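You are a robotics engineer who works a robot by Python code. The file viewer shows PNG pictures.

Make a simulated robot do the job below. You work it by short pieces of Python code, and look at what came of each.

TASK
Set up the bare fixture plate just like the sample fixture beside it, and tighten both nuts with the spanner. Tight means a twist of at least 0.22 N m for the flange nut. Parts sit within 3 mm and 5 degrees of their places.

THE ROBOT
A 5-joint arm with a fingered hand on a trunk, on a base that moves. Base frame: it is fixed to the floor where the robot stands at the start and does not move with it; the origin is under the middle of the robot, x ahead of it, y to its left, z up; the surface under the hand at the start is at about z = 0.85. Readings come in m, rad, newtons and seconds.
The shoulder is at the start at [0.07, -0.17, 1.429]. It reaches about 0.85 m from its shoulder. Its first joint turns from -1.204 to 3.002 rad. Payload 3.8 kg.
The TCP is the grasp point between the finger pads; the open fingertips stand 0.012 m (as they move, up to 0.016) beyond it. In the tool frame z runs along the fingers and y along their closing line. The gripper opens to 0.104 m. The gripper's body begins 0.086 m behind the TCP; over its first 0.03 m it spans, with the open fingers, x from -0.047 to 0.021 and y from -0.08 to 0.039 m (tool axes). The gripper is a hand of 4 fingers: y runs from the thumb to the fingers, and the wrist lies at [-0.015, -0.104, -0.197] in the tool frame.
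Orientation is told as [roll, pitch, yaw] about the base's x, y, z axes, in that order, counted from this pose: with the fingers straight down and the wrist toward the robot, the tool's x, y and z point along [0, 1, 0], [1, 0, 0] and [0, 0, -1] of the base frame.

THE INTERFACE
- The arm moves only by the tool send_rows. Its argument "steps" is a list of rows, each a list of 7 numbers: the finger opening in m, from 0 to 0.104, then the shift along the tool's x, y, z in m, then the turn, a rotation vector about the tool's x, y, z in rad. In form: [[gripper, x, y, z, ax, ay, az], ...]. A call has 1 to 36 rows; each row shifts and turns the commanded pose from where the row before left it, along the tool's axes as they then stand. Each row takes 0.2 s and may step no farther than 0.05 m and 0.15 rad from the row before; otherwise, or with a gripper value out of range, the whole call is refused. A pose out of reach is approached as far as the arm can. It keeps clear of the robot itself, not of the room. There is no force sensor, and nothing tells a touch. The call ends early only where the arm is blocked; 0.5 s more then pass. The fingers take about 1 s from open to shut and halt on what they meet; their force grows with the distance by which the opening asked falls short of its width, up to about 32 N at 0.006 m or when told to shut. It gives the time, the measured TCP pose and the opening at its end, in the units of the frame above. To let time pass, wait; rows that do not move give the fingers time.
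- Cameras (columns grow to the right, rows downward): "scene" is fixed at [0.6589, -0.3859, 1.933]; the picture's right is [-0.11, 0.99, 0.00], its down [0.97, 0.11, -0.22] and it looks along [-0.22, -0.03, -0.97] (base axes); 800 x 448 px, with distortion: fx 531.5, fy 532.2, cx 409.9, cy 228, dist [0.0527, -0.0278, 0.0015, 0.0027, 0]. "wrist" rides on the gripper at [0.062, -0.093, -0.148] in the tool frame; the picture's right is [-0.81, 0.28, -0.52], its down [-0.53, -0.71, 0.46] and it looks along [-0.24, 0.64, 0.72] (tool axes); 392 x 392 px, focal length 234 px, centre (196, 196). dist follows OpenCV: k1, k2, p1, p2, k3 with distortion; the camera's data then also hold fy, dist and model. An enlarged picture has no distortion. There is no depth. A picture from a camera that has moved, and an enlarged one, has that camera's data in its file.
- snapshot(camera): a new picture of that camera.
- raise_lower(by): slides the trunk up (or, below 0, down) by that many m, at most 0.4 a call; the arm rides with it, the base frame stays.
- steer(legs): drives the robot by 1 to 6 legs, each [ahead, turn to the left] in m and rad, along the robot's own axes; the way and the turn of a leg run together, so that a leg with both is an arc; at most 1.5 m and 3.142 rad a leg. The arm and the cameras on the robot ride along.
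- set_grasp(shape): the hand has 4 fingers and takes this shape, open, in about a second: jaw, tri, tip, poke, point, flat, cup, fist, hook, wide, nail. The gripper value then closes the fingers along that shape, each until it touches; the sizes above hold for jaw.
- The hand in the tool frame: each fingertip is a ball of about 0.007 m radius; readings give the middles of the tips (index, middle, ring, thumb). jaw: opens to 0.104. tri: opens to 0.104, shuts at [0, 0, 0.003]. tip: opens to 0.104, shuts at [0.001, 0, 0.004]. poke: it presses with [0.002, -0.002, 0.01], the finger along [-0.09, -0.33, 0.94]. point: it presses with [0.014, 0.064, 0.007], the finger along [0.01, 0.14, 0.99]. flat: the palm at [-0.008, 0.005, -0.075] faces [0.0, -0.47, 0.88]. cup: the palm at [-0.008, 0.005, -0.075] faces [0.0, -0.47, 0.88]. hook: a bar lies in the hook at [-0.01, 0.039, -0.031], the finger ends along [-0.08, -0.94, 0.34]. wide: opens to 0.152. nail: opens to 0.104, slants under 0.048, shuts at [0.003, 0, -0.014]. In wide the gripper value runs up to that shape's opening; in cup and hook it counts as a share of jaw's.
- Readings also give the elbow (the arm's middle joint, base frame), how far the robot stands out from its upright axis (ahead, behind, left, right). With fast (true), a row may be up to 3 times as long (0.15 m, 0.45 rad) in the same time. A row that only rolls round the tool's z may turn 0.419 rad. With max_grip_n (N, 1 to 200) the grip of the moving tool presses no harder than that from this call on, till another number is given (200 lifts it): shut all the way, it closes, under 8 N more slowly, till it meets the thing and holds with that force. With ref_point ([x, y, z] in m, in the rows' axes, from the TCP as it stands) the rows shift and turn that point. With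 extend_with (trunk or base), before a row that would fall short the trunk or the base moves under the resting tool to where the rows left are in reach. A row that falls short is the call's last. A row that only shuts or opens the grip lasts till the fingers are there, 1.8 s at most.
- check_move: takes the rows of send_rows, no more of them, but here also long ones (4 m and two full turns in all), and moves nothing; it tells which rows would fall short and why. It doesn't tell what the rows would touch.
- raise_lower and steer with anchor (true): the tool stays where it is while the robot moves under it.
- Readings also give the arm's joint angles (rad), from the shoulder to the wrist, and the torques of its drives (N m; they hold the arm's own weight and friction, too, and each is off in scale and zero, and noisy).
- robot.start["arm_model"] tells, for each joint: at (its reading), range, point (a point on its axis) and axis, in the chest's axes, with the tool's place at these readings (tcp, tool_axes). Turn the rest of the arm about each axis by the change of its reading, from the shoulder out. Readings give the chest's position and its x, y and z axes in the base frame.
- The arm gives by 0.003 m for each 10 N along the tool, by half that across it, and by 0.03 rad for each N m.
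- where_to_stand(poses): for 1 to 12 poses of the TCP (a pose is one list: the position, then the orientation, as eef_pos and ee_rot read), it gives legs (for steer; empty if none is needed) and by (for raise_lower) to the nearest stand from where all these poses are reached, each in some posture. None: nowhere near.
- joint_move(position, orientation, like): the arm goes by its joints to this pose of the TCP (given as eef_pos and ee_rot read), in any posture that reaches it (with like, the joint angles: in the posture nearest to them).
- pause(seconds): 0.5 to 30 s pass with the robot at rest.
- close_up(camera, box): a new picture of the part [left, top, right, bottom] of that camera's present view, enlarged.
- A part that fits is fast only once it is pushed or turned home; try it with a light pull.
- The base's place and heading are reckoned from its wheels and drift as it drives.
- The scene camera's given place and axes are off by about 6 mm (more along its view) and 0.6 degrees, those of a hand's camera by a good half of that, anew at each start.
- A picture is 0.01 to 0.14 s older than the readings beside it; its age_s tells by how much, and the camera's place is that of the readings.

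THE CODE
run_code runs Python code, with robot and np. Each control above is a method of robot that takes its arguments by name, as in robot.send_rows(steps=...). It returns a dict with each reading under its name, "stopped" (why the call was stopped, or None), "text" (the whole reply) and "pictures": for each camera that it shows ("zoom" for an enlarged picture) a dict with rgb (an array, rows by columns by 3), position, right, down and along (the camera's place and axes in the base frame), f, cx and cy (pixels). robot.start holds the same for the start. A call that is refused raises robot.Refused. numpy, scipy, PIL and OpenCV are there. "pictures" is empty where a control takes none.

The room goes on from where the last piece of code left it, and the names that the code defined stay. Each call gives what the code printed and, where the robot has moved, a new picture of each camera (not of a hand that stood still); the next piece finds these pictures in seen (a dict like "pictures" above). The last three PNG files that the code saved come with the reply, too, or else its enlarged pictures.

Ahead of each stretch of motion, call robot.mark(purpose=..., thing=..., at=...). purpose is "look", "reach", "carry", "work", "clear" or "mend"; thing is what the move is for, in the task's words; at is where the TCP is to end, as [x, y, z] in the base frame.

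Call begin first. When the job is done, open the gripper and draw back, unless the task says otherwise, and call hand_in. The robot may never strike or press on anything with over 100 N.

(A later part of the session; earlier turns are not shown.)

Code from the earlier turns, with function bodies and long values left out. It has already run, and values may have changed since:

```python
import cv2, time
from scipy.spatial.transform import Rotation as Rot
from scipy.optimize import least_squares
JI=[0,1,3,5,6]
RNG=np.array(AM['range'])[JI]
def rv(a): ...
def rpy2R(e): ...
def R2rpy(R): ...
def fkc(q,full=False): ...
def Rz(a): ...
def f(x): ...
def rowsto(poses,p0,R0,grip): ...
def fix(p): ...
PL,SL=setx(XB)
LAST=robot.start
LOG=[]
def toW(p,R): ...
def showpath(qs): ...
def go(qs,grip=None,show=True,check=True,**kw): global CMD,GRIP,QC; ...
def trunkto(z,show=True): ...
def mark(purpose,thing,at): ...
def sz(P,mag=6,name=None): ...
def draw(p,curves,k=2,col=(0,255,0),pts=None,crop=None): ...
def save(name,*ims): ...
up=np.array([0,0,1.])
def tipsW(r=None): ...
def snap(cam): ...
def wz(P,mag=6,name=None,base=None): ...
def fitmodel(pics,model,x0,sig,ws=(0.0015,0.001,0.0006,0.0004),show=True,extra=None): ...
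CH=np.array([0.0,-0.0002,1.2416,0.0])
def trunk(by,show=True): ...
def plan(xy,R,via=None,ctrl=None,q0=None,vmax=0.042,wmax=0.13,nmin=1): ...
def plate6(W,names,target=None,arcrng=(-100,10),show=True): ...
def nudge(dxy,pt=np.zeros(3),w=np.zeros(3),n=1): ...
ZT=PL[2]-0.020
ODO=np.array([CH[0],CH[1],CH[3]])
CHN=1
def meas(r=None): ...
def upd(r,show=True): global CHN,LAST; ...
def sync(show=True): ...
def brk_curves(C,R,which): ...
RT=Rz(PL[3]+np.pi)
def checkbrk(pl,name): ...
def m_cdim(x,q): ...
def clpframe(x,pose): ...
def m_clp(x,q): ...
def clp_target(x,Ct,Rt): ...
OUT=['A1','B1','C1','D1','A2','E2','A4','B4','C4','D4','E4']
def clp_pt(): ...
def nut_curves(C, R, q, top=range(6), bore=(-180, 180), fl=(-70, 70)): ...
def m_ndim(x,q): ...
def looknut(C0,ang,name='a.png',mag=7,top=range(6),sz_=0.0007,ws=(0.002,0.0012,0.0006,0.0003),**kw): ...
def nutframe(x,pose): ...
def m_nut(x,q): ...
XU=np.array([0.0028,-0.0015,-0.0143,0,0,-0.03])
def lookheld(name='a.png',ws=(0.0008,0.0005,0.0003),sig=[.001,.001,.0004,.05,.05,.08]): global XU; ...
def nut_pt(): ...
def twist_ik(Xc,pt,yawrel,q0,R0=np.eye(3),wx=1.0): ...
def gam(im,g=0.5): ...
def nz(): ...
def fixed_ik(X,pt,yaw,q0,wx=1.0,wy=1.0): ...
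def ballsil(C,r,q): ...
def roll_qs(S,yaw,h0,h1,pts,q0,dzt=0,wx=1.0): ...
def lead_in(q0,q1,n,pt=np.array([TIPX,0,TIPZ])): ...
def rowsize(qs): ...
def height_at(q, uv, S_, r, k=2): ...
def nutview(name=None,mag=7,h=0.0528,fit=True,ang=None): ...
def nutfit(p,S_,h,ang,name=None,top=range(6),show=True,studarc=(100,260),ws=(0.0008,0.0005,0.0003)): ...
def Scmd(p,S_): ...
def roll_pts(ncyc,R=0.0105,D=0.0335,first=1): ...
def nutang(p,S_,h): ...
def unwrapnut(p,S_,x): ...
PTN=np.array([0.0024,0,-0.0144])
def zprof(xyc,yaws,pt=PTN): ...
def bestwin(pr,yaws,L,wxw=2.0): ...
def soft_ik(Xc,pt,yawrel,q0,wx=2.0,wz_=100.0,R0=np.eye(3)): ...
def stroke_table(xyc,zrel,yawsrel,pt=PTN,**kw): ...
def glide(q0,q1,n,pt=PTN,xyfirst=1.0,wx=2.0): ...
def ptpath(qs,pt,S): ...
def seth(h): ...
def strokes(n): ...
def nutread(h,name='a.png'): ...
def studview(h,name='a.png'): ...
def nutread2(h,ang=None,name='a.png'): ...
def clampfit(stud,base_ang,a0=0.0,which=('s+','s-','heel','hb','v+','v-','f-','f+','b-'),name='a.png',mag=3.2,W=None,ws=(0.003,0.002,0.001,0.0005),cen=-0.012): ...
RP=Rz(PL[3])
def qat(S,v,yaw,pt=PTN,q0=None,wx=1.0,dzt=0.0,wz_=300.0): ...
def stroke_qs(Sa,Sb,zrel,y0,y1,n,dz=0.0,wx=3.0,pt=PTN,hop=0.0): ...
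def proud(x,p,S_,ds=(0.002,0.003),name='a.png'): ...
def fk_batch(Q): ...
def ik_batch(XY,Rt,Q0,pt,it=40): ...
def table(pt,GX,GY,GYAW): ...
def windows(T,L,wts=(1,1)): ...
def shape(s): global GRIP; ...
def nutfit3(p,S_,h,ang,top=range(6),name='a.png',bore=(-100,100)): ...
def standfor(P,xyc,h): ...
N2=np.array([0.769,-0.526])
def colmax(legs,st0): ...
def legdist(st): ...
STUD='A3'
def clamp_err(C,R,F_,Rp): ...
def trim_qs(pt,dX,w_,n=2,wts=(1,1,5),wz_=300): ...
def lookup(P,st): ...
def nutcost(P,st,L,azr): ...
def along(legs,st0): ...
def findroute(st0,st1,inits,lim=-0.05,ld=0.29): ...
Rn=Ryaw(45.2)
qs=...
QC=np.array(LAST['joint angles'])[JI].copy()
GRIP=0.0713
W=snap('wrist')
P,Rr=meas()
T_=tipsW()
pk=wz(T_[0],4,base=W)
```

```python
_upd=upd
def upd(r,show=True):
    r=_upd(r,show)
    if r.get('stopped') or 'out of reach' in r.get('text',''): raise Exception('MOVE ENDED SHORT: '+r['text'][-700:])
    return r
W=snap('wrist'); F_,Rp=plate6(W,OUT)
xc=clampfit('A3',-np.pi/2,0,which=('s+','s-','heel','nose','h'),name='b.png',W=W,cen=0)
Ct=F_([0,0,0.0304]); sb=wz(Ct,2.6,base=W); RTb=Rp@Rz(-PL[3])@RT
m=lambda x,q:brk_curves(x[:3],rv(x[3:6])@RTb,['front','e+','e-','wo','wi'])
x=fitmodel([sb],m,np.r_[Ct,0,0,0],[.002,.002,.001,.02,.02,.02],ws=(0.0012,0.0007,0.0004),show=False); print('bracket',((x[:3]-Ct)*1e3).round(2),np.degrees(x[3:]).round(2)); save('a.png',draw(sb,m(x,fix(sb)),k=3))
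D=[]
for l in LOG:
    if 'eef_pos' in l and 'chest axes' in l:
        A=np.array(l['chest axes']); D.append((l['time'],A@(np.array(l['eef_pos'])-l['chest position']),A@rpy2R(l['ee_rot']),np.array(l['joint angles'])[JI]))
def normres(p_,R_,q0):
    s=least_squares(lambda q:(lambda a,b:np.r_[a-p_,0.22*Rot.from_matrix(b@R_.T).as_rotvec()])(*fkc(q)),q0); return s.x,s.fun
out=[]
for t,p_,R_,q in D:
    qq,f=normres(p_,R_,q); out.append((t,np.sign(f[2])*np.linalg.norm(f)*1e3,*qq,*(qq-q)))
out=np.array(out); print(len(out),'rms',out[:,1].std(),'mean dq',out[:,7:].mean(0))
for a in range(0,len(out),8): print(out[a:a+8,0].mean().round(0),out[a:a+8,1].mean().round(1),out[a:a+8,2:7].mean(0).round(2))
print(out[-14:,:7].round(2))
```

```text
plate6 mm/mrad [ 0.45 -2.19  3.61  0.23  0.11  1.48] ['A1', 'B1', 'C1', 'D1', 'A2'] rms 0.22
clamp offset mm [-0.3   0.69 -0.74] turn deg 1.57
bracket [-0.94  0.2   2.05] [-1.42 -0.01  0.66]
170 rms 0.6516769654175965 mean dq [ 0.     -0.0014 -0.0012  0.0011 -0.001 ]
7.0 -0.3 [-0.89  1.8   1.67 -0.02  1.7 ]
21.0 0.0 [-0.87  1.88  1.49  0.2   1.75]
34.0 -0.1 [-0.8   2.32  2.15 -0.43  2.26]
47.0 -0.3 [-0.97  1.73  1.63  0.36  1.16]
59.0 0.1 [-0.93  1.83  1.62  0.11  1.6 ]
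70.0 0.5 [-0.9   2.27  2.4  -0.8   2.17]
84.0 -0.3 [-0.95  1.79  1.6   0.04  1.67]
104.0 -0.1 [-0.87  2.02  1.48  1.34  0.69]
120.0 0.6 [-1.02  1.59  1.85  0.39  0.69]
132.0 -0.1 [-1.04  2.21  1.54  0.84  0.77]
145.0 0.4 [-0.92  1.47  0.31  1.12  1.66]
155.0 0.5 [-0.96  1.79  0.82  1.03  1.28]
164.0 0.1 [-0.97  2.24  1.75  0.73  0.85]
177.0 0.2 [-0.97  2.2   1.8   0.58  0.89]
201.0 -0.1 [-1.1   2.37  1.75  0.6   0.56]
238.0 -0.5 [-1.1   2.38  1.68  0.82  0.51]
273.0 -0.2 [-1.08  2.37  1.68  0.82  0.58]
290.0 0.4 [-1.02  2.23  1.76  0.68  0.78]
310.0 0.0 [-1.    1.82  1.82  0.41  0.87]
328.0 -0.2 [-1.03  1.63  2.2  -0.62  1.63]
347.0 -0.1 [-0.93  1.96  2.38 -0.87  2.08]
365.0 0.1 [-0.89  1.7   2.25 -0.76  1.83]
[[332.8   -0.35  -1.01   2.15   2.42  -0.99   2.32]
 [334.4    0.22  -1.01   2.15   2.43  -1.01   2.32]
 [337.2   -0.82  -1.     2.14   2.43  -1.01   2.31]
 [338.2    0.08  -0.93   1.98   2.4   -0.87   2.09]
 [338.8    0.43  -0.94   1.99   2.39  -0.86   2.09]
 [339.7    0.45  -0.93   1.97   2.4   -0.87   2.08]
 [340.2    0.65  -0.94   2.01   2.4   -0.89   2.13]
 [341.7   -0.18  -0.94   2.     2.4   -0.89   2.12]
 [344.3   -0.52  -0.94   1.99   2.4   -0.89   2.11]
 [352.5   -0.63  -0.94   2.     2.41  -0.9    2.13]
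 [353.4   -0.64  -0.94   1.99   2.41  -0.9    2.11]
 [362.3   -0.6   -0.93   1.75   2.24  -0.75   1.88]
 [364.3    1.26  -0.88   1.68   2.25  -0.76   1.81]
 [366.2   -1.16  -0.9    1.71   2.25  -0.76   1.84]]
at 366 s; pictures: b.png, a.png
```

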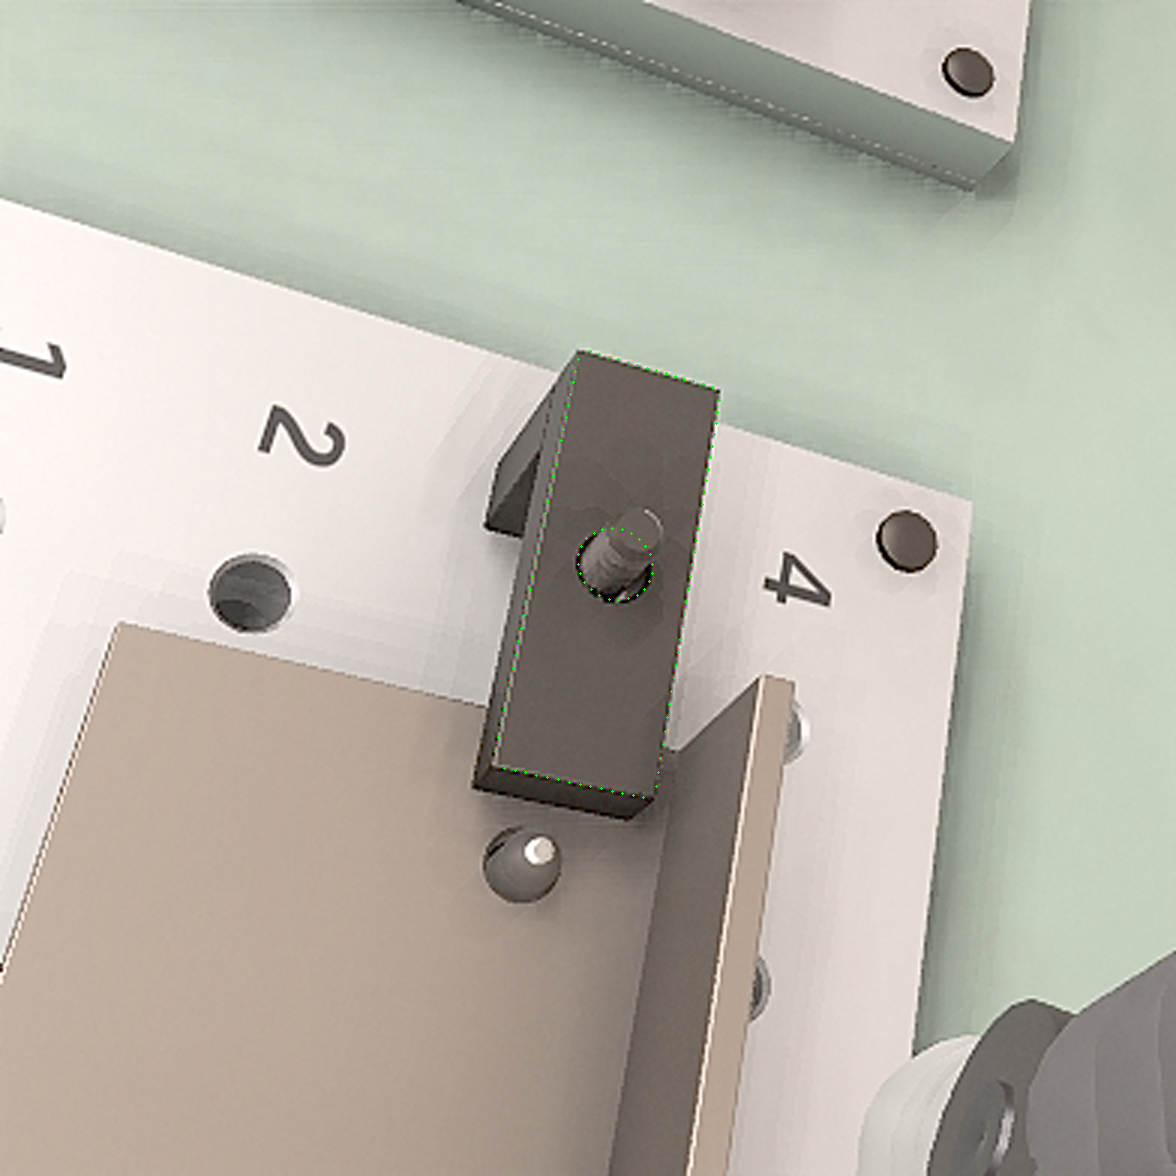

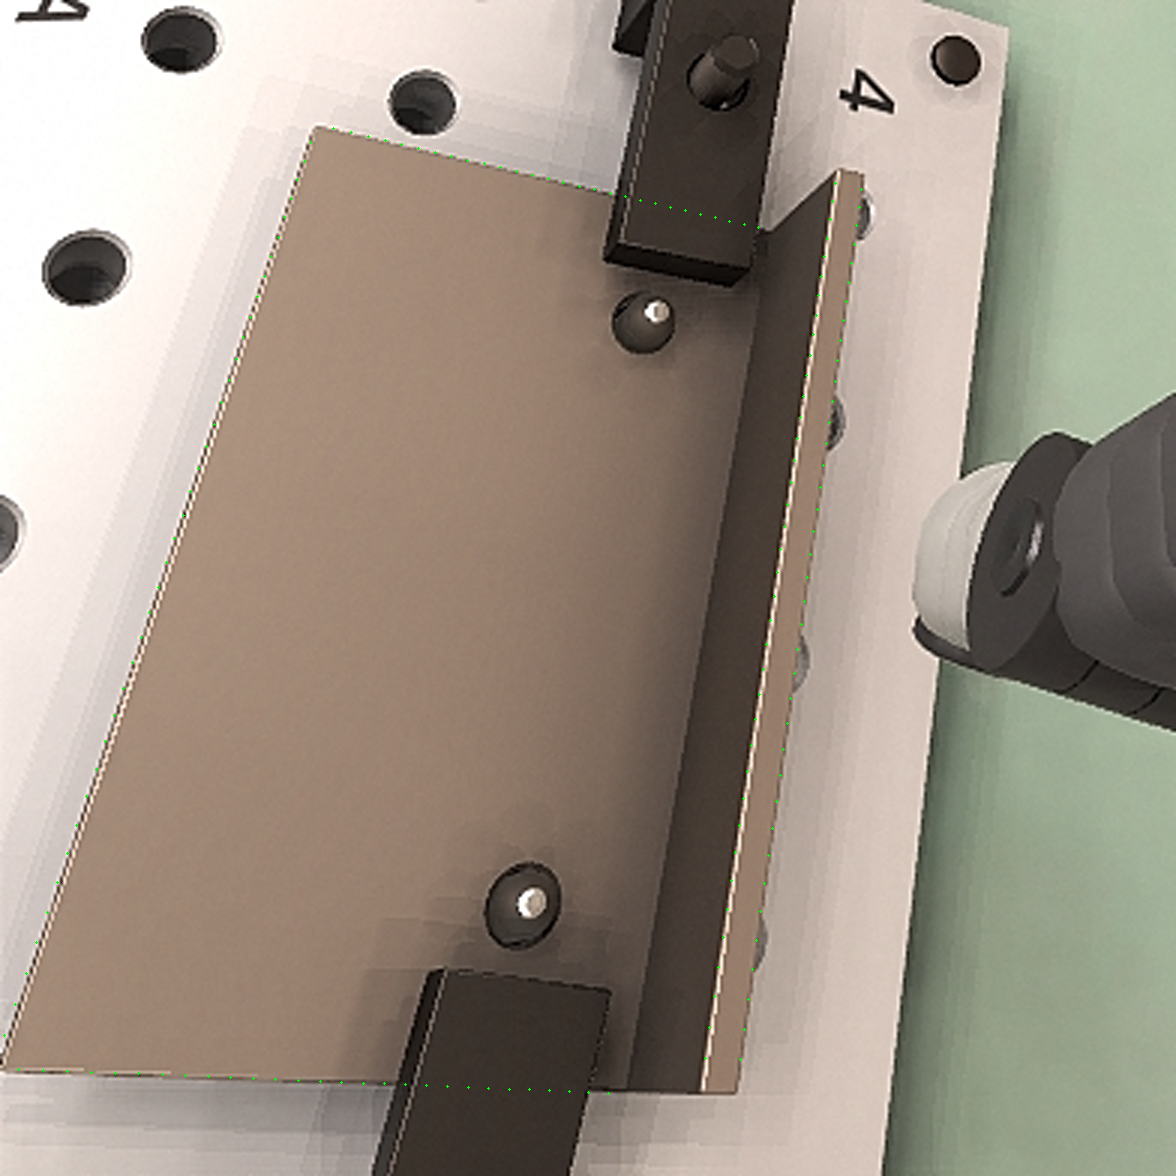

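```python
CH[2]=LAST['chest position'][2]+0.0025
CMD=sync(); QC,f=normres(*CMD,QC); print(QC,f*1e3,toW(*CMD)[0],meas()[0])
for vm in (0.04,0.034,0.028):
    qs=plan(N2-(Rn@PTN)[:2],Rn,vmax=vm)
    rows=rowsto([fkc(q) for q in qs],*CMD,0.05)
    t=robot.check_move(steps=rows)['text']; print(vm,len(qs),t[:170])
showpath(qs[:6])
```

```text
sync d mm [-2.    0.15 -5.91] deg [0.105 0.848 0.181] [1. 1. 1.]
[-0.8993  1.6978  2.2448 -0.7461  1.8283] [-0.8809 -1.0264  1.3713  0.8561  0.3092  0.4637] [ 0.4591 -0.2771  1.0484] [ 0.4596 -0.2772  1.0506]
0.04 13 would fall short: row 5, 6, 7, 8, 9, 10, 11, 12, 13 (row 5: the arm can't take that pose from this posture; short by 0.042 m and 0.017 rad; another posture of the arm rea
0.034 16 would fall short: row 5, 7, 8, 9, 10, 11, 12, 13, 14, 15, 16 (row 5: the arm can't take that pose from this posture; short by 0.022 m and 0.0 rad; another posture of the 
0.028 19 would fall short: row 6, 8, 9, 10, 11, 12, 13, 14, 15, 16, 17, 18, 19 (row 6: the arm can't take that pose from this posture; short by 0.028 m and 0.0 rad; another postur
   [ 0.465 -0.283  1.044] [ 1.5 -2.1 52.2] [-0.9   1.67  2.22 -0.72  1.8 ]
   [ 0.474 -0.29   1.035] [ 1.5 -2.1 52. ] [-0.9   1.63  2.18 -0.68  1.76]
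   [ 0.486 -0.3    1.024] [ 1.4 -2.  51.7] [-0.9   1.58  2.12 -0.63  1.72]
   [ 0.501 -0.312  1.011] [ 1.3 -1.9 51.3] [-0.89  1.54  2.05 -0.57  1.68]
   [ 0.519 -0.326  0.999] [ 1.2 -1.7 50.9] [-0.89  1.5   1.97 -0.49  1.65]
   [ 0.538 -0.341  0.987] [ 1.2 -1.6 50.5] [-0.89  1.47  1.88 -0.41  1.62]
at 366 s; pictures: scene, wrist
```

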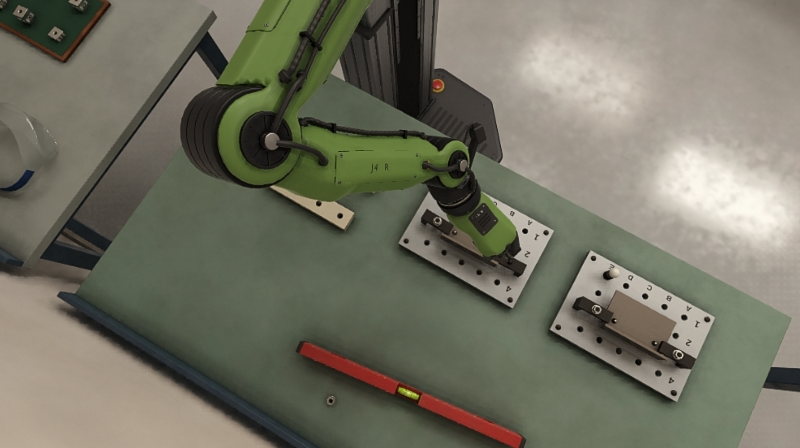

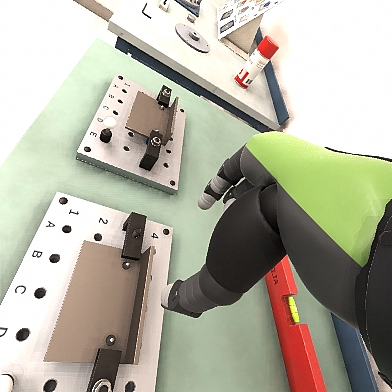

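```python
def probe(qs,dzs,base=None):
    out=[]
    for dz in dzs:
        poses=[(fkc(q)[0]+dz*up,fkc(q)[1]) for q in qs]
        t=robot.check_move(steps=rowsto(poses,*(base or CMD),GRIP))['text']
        out.append('%.0f:%s'%(dz*1e3,'ok' if t.startswith('every') else t[22:t.index('(')].strip()))
    return out
qs=plan(N2-(Rn@PTN)[:2],Rn,vmax=0.034)
print('\n'.join(probe(qs,np.arange(-0.008,0.0081,0.002))))
print(LAST['chest position'],CH,ODO,CHN)
```

```text
-8:1, 10, 11, 12, 13, 14, 15, 16
-6:8, 11, 12, 13, 14, 15, 16
-4:ok
-2:ok
0:5, 7, 8, 9, 10, 11, 12, 13, 14, 15, 16
2:1, 6, 7, 8, 9, 10, 11, 12, 13, 14, 15, 16
4:1, 6, 7, 8, 9, 10, 11, 12, 13, 14, 15, 16
6:1, 5, 6, 7, 8, 9, 10, 11, 12, 13, 14, 15, 16
8:1, 5, 6, 7, 8, 9, 10, 11, 12, 13, 14, 15, 16
[-0.0028, -0.4403, 1.4363] [-0.0264 -0.4295  1.4388  1.0594] [-0.0024 -0.4398  1.1143] 5
at 366 s; pictures: scene, wrist
```

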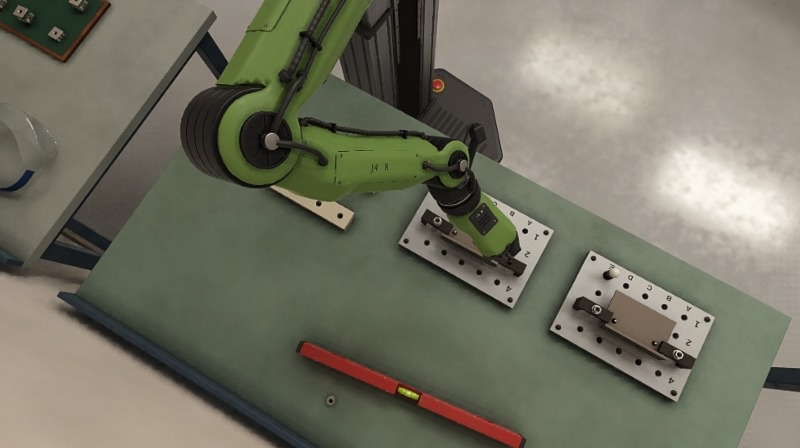

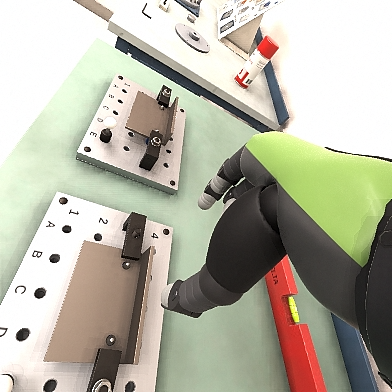

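```python
CH[2]=1.4355; CMD=sync(); QC,f=normres(*CMD,QC); print(f*1e3)
qs=plan(N2-(Rn@PTN)[:2],Rn,vmax=0.036)
print(probe(qs,[-0.002,0,0.002]))
def arrived(tol=0.006):
    e=np.linalg.norm(meas()[0]-toW(*CMD)[0]); assert e<tol,('not arrived',e)
_trunk=trunk
def trunk(by,show=True):
    if by<0: arrived()
    return _trunk(by,show)
mark('reach','second flange nut',np.r_[N2,0.8426])
go(qs,grip=list(np.maximum(0.027,np.linspace(0.06,-0.06,len(qs)))))
trunkto(0.8426+0.025)
x,w=looknut(np.r_[N2,ZT+0.0082],np.radians(15.2),'a.png',mag=5,ws=(0.003,0.002,0.0012,0.0006,0.0003))
```

```text
sync d mm [0.  0.  3.3] deg [0. 0. 0.] [1. 1. 1.]
[-0.042  -0.0504  0.0669  0.0421  0.0174  0.0227]
['-2:9, 11, 12, 13, 14, 15', '0:ok', '2:ok']
t 369.8 stop None pos [ 0.7698 -0.5279  1.0747] rpy [ 0.23 -0.06 45.27] open 0.0266 err mm [-0.9 -0.2  0.8] deg [0.2  0.12 0.07] tq [ 2.94 11.39 -3.24 -0.21  0.06]
t 372.7 stop None pos [ 0.7712 -0.5273  0.869 ] rpy [ 0.    0.   45.16] open 0.0266 err mm [0.5 0.4 1.4] deg [ 0.    0.   -0.04] tq [ 3.75 10.66 -3.75 -0.12  0.01]
fit [ 0.7699 -0.5281  0.8577  0.2485] sd [0.0003 0.0001 0.0005 0.0204] n 64 med 0.55
nut top in tool mm [ 0.3  -0.99 10.32] angle 14.2 hand yaw 45.2
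at 373 s; pictures: scene, wrist, a.png
```

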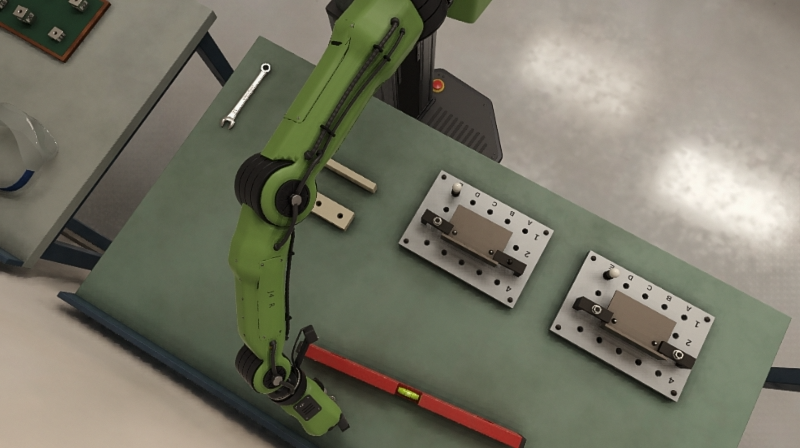

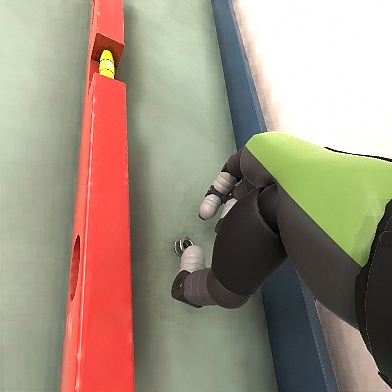

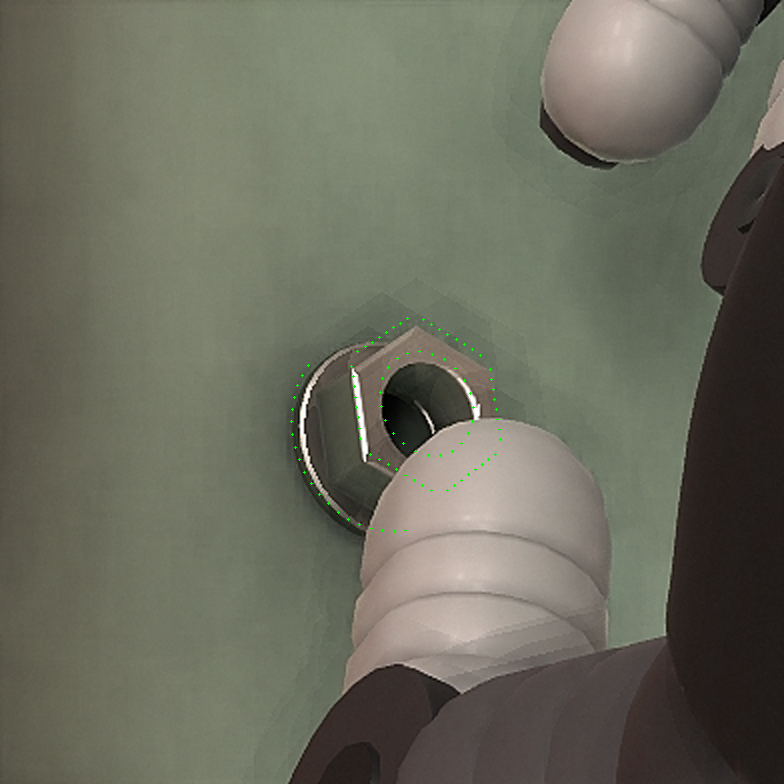

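```python
m=lambda x,q:nut_curves(x[:3],Rz(x[3]),q,range(6),fl=(-70,-5))
x[:2]+=-0.0009*Rn[:2,1]; x[2]=ZT+0.0082
x,w=looknut(x[:3],x[3],'a.png',mag=7,sz_=0.0003,ws=(0.0008,0.0005,0.0003),fl=(-70,-5))
save('b.png',checkbrk(PL,'ours'),checkbrk(SL,'sample'))
```

```text
fit [ 0.7695 -0.5291  0.858   0.2531] sd [0.0002 0.0001 0.0003 0.015 ] n 73 med 0.25
nut top in tool mm [-0.13 -2.01 10.07] angle 14.5 hand yaw 45.2
ours [ 0.66 -0.32  3.97] [-0.37 -0.34  1.09]
sample [-0.39 -0.33  0.72] [ 0.11 -0.26  0.03]
at 373 s; pictures: a.png, b.png
```

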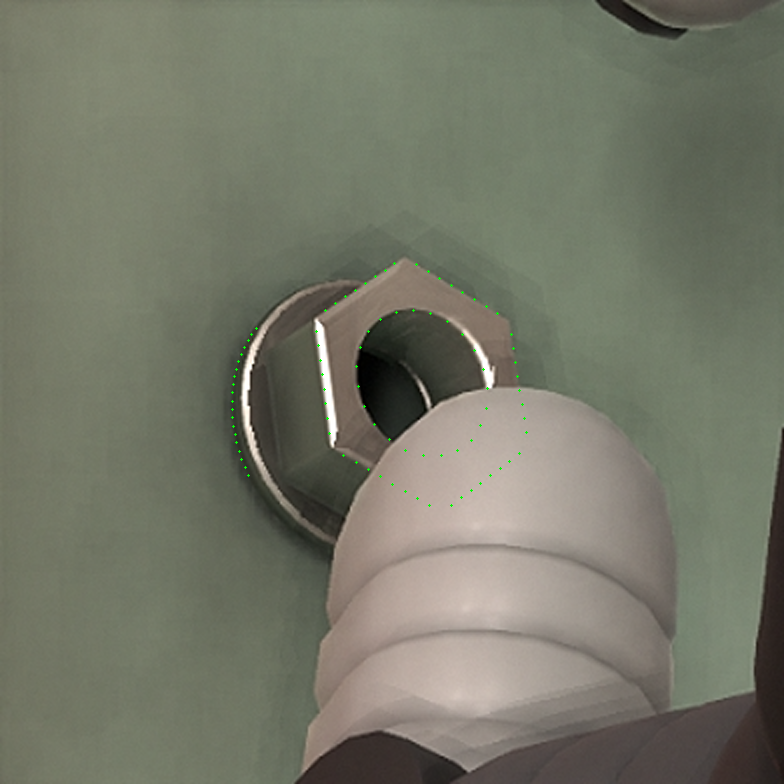

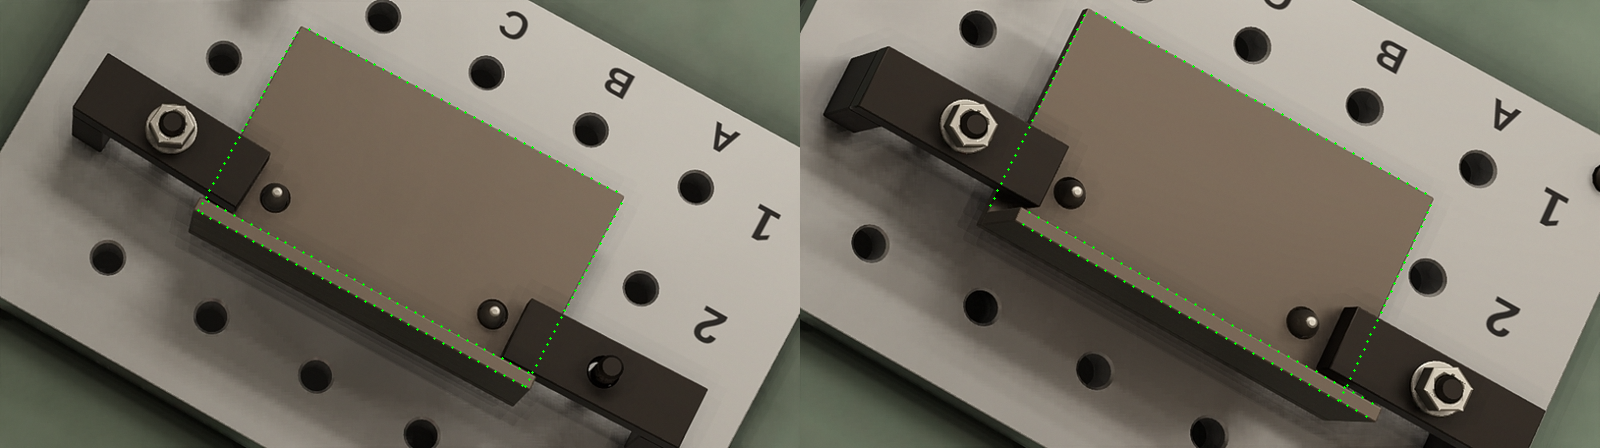

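```python
P,Rr=w['pose']; d=x[:3]-(P+Rr@[0.0026,-0.0003,0]); print(d)
dz=nudge(d[:2]); print(dz)
trunk(x[2]-0.0082-0.0072-P[2]-dz)
x2,w=looknut(x[:3],x[3],'b.png',mag=7,sz_=0.0003,ws=(0.0012,0.0008,0.0005,0.0003))
```

```text
[ 0.0007 -0.0031 -0.0101]
t 373.3 stop None pos [ 0.7715 -0.5303  0.8705] rpy [ 0.    0.   45.16] open 0.0266 err mm [0.  0.5 1.3] deg [ 0.    0.   -0.04] tq [ 3.89 10.8  -3.5  -0.21  0.04]
0.0015891061703151577
t 374.3 stop None pos [ 0.7714 -0.5308  0.843 ] rpy [ 0.11 -0.11 45.16] open 0.0269 err mm [-0.   0.   0.9] deg [ 0.16  0.   -0.04] tq [ 2.94  9.69 -2.74 -0.18  0.01]
fit [ 0.7692 -0.5289  0.8579  0.2572] sd [0.0002 0.     0.0002 0.0126] n 96 med 0.18
nut top in tool mm [  2.95  -0.13 -15.5 ] angle 14.7 hand yaw 45.2
at 374 s; pictures: scene, wrist, b.png
```

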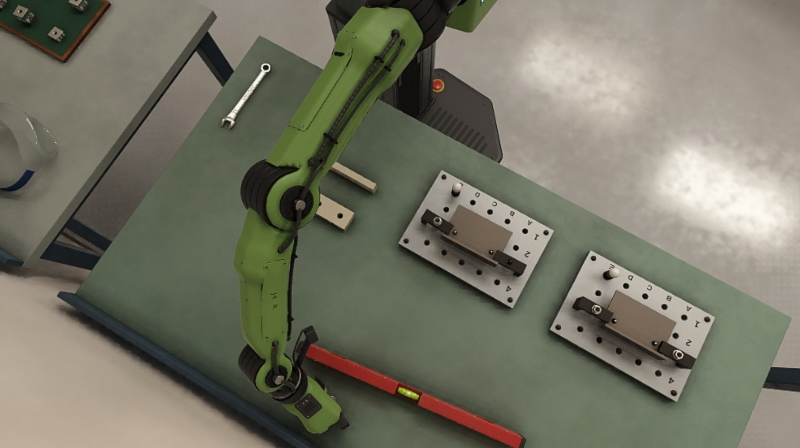

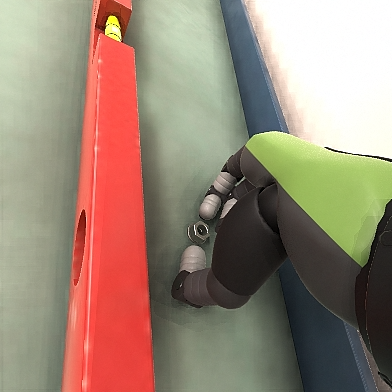

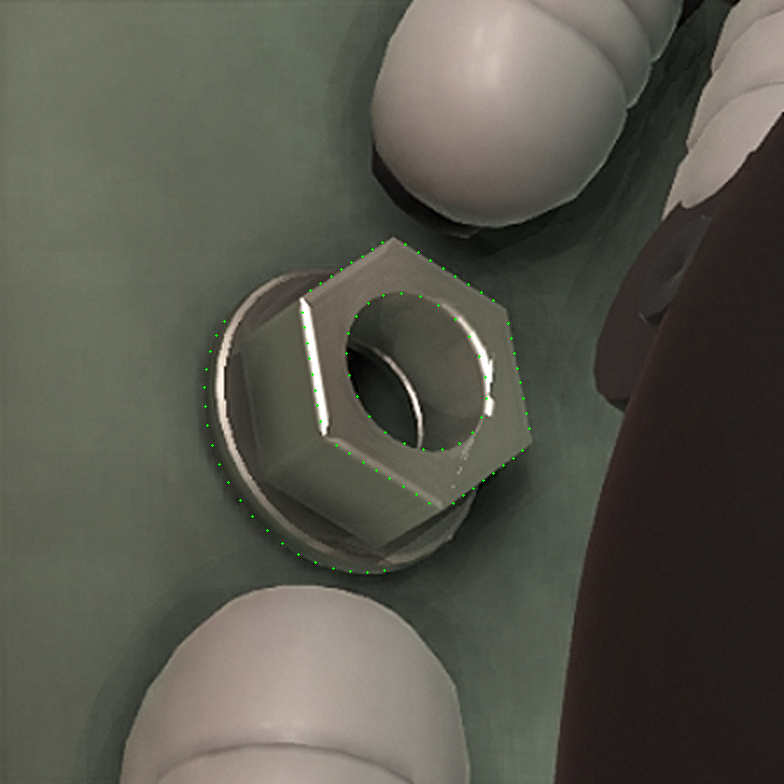

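```python
import inspect
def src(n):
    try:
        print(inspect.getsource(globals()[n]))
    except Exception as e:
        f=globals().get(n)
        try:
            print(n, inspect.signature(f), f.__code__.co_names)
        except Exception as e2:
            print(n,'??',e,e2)
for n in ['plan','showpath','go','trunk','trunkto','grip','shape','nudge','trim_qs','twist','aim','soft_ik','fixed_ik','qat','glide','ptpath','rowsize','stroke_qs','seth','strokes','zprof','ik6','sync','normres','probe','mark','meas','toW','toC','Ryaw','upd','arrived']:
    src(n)
```

```text
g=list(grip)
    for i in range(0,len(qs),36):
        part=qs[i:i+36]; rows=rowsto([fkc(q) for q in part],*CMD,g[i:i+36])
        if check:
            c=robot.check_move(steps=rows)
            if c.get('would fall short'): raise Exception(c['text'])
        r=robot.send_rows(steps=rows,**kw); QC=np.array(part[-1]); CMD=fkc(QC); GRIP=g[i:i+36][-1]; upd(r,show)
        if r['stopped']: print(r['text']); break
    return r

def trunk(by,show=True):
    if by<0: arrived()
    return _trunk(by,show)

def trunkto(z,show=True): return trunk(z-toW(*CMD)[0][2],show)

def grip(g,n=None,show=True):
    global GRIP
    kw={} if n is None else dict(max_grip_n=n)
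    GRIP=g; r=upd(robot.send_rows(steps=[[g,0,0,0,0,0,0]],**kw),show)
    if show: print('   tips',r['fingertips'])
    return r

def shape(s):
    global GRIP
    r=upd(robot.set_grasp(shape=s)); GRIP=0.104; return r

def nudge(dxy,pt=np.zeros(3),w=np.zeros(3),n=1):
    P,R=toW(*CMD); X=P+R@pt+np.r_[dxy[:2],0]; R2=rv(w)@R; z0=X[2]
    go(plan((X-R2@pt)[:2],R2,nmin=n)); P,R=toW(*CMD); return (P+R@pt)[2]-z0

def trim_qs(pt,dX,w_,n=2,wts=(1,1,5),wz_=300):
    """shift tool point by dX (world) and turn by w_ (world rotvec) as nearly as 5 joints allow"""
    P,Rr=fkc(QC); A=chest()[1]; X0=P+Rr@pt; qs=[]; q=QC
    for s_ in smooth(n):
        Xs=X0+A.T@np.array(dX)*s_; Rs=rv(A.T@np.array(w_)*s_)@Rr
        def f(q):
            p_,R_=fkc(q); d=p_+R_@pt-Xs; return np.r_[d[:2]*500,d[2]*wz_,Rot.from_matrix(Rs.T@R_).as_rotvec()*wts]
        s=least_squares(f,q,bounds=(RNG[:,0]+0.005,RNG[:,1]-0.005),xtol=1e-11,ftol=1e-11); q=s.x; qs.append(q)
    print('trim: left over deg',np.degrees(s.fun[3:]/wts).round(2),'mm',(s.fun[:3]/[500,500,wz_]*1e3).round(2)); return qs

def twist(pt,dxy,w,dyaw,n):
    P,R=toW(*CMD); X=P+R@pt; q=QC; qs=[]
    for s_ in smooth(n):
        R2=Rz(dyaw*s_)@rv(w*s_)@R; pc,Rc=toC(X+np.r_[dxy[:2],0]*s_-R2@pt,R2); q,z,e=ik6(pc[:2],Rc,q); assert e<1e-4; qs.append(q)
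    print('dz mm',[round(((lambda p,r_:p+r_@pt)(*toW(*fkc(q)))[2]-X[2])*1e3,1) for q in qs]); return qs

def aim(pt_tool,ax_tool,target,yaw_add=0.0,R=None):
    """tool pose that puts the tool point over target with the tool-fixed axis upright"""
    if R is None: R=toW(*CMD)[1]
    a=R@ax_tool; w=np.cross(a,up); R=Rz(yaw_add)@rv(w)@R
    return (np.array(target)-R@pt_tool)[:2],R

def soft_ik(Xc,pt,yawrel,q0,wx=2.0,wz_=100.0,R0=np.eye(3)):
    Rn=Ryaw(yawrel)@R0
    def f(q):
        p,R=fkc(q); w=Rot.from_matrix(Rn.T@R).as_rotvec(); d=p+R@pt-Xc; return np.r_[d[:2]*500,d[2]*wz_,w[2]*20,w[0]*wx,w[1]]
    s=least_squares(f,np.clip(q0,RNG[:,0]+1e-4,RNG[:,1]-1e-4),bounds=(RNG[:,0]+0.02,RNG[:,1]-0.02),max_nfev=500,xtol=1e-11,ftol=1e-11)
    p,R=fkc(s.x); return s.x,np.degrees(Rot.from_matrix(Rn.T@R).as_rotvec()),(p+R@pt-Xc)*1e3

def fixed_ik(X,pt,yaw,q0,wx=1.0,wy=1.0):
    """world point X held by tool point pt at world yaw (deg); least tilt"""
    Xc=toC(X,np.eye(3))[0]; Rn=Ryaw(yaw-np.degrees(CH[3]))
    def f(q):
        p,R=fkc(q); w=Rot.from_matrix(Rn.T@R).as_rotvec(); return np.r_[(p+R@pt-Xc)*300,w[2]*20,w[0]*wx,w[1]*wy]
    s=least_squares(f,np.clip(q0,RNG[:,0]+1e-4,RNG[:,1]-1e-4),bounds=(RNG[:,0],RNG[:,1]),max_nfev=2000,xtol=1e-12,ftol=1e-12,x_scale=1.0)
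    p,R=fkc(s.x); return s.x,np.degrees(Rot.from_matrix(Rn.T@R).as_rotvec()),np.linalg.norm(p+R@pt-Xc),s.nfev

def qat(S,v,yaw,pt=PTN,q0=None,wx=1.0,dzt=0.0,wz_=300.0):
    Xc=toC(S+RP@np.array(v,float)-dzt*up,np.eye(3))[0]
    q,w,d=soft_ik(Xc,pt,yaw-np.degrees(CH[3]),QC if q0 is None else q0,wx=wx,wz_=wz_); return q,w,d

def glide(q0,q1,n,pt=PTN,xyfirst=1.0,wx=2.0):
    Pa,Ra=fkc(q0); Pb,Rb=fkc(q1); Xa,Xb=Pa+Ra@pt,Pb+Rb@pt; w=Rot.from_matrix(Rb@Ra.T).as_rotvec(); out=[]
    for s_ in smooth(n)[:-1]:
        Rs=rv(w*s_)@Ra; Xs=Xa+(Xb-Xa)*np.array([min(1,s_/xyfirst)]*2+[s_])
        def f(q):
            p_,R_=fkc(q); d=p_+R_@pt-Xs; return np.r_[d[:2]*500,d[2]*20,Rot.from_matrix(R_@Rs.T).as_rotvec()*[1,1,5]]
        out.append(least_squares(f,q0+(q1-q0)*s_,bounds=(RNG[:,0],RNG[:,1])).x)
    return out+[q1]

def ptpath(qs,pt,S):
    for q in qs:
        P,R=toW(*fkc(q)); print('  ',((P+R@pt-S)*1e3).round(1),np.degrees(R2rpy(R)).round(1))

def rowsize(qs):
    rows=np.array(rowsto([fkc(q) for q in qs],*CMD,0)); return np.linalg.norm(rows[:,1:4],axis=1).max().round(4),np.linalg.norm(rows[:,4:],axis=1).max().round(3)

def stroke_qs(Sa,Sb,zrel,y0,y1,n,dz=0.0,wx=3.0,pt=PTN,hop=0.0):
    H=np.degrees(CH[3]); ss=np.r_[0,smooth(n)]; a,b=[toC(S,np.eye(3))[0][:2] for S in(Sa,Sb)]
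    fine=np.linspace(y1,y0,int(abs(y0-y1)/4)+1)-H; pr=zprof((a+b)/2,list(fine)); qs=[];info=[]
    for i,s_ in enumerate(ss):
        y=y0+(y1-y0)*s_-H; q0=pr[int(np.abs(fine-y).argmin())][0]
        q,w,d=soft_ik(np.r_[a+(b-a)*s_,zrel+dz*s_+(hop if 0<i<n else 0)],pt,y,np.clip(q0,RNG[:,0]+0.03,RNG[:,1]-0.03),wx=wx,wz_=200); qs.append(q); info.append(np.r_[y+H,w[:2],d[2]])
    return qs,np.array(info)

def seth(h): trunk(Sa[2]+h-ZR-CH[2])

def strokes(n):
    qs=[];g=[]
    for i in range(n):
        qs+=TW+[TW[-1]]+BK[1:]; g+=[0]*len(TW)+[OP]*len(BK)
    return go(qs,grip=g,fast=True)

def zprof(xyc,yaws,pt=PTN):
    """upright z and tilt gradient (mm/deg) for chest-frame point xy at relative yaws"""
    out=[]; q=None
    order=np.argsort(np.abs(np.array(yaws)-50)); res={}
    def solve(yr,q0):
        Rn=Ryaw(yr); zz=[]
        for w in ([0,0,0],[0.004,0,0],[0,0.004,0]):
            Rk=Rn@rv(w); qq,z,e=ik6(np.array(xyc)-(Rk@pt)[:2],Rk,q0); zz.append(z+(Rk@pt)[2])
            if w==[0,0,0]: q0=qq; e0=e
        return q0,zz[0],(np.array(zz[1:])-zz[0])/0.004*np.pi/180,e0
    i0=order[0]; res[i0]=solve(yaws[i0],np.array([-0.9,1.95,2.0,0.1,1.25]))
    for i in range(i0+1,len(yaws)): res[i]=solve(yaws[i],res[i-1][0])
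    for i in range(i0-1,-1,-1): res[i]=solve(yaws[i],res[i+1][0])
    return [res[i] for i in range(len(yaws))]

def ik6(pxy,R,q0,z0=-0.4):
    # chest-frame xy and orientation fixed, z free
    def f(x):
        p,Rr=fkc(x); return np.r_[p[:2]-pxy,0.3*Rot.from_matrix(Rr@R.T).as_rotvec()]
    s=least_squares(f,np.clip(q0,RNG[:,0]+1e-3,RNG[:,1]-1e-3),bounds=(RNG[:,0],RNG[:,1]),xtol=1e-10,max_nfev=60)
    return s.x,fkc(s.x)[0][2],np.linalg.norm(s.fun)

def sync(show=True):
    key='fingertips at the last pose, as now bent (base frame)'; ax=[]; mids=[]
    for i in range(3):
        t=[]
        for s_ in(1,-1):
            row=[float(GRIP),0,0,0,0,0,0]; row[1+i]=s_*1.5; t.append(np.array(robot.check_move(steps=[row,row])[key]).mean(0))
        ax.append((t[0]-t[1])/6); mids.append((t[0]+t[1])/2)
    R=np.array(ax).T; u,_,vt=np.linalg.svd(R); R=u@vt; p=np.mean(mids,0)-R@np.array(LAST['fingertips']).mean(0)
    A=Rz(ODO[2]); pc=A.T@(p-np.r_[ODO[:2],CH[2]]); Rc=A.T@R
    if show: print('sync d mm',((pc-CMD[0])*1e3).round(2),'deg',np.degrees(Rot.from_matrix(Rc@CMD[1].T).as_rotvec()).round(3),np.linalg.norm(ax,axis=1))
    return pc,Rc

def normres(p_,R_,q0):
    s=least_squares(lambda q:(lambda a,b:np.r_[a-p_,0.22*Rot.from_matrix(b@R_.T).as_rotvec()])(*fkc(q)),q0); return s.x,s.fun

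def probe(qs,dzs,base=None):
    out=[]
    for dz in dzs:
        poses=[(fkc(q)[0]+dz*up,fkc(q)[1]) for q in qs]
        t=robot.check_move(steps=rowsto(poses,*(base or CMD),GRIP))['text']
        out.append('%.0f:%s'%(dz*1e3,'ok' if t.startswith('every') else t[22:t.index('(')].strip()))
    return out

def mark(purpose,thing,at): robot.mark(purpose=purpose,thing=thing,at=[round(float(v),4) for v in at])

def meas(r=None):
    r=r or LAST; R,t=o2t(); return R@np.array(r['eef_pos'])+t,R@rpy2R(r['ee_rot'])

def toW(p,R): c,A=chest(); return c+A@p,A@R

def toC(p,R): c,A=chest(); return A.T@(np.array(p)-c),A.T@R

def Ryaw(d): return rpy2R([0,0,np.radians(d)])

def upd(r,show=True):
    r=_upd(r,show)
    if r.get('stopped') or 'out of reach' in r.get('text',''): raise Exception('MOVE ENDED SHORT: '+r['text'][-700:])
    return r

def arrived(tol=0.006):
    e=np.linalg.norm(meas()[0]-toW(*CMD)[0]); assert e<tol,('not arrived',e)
at 374 s; pictures: none, as the robot has not moved
```

```python
print('QC',QC,'CH',CH,'GRIP',GRIP,'XU',XU,'STUD',STUD)
print('CMD world',toW(*CMD)[0],np.degrees(R2rpy(toW(*CMD)[1])))
print('meas',meas()[0],np.degrees(R2rpy(meas()[1])))
print(LAST['text'])
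print(RNG)
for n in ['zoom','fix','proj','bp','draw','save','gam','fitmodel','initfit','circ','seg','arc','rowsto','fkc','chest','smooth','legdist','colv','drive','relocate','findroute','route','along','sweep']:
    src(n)
```

```text
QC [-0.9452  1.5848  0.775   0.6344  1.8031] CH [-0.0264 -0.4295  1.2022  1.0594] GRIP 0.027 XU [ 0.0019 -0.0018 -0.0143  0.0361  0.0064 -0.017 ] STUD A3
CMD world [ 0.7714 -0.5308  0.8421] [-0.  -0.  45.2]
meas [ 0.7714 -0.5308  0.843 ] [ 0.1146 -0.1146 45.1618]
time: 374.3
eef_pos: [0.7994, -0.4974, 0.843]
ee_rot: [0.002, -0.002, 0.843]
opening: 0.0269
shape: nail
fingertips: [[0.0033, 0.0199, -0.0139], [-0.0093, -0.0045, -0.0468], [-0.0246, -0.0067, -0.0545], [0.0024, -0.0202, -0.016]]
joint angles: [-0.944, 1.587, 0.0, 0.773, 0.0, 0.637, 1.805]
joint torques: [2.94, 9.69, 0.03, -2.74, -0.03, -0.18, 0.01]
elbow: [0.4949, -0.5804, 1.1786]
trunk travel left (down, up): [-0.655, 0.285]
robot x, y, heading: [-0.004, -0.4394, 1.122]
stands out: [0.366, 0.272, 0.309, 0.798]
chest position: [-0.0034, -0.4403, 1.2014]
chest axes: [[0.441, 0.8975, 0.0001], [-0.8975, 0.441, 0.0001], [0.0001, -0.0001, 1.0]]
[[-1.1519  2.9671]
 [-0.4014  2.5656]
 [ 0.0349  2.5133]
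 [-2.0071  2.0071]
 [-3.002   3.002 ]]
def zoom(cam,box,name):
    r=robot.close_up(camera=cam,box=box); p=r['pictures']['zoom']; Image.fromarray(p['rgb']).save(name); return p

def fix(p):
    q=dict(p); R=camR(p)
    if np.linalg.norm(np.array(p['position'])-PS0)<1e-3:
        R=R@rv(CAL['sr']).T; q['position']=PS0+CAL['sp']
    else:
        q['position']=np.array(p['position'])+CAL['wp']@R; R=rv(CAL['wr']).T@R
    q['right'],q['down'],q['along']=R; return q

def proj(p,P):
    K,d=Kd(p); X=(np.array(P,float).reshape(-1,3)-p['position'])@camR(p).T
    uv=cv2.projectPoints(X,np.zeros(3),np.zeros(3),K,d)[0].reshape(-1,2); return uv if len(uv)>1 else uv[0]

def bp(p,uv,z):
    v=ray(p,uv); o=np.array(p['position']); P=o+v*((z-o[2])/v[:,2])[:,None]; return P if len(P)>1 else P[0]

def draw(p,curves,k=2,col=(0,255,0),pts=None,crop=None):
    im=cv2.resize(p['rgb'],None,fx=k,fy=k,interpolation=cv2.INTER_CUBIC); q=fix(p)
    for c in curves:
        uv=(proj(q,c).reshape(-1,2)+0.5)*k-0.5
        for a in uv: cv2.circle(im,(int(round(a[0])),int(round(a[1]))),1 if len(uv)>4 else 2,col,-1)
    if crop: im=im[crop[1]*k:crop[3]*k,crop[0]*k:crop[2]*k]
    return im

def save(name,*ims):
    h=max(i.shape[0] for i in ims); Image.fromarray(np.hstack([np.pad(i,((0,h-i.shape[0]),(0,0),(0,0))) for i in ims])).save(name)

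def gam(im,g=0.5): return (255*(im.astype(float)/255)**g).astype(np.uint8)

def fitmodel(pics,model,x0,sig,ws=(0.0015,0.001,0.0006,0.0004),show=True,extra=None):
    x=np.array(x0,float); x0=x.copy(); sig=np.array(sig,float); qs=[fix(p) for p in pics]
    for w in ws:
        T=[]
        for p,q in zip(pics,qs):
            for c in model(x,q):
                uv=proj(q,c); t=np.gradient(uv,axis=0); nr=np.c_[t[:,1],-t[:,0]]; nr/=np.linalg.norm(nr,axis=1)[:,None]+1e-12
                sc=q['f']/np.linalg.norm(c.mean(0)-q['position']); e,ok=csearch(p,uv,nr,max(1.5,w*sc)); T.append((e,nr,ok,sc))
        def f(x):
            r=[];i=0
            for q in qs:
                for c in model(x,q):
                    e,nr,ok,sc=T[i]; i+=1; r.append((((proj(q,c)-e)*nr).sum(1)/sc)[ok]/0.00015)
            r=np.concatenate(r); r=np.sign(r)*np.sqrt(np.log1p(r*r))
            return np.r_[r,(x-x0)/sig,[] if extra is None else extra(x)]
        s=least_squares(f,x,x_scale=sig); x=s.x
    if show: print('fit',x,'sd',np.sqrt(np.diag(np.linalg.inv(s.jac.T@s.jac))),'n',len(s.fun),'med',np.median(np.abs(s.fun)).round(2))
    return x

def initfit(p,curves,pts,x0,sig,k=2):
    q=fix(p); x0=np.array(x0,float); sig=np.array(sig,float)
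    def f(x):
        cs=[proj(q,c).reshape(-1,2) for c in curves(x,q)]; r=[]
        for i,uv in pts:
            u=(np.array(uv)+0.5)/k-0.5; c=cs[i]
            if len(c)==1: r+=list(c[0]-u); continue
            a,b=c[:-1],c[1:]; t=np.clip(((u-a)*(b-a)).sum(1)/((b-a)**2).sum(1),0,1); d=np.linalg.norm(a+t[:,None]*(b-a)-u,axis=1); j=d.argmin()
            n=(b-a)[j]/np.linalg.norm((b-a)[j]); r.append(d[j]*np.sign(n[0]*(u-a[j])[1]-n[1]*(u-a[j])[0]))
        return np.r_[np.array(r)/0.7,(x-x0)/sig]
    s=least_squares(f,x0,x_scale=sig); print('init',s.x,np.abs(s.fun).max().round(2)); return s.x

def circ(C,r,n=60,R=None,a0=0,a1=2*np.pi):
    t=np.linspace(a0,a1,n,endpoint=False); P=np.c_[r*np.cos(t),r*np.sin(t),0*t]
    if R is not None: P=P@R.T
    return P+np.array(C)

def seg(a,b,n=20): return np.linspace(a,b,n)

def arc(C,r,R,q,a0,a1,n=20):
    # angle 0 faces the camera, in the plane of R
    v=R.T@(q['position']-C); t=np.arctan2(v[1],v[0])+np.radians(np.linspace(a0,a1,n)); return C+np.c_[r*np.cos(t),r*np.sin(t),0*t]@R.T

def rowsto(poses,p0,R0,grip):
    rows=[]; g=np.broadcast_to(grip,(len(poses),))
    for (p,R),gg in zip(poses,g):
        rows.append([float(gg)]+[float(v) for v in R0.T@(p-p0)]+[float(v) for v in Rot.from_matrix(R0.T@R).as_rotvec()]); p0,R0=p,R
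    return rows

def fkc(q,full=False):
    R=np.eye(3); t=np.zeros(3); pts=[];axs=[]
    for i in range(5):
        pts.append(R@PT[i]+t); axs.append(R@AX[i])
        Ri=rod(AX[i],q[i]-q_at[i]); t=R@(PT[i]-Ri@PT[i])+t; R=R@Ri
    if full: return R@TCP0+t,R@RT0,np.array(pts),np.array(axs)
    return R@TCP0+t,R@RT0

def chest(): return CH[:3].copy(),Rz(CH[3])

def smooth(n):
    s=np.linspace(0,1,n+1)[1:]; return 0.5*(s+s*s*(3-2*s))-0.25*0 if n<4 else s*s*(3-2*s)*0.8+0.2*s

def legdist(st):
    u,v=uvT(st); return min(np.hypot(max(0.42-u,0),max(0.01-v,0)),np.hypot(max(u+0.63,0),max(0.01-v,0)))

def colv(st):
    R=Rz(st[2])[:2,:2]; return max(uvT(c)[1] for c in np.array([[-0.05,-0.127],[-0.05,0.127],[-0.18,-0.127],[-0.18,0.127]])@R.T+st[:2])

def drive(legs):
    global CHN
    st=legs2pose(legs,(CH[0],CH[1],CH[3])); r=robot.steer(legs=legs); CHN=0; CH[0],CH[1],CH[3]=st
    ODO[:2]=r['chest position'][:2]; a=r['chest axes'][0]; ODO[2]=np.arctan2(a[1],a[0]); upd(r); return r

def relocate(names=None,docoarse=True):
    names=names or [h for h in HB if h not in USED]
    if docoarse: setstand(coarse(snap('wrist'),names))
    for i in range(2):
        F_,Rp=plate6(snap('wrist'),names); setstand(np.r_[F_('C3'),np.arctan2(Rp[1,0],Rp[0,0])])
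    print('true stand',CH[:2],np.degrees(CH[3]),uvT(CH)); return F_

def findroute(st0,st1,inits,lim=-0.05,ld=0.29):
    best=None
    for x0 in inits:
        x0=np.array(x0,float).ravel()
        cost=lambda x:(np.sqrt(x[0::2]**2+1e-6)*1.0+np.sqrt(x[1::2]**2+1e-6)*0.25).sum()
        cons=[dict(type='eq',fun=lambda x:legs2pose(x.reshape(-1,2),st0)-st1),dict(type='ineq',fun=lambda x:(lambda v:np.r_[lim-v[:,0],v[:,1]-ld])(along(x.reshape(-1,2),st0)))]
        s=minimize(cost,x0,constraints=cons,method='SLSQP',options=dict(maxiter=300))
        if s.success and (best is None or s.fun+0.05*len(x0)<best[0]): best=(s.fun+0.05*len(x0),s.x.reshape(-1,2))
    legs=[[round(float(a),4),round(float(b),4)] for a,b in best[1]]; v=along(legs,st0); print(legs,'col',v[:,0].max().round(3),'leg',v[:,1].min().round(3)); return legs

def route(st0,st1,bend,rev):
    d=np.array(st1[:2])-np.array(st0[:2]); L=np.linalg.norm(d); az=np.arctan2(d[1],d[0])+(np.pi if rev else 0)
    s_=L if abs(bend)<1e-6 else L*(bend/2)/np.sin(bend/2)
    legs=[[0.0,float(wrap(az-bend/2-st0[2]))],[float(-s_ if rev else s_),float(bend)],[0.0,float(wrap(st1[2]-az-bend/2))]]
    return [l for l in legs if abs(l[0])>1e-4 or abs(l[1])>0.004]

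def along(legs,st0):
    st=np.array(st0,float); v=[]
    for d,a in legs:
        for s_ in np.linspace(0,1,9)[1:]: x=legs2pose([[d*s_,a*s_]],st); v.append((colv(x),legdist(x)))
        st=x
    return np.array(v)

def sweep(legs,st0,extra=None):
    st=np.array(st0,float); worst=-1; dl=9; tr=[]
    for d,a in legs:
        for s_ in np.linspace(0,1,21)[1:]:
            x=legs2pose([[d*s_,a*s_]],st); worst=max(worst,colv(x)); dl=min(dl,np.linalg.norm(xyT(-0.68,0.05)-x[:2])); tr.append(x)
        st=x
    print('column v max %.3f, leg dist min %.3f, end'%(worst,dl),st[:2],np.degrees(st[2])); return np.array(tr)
at 374 s; pictures: none, as the robot has not moved
```

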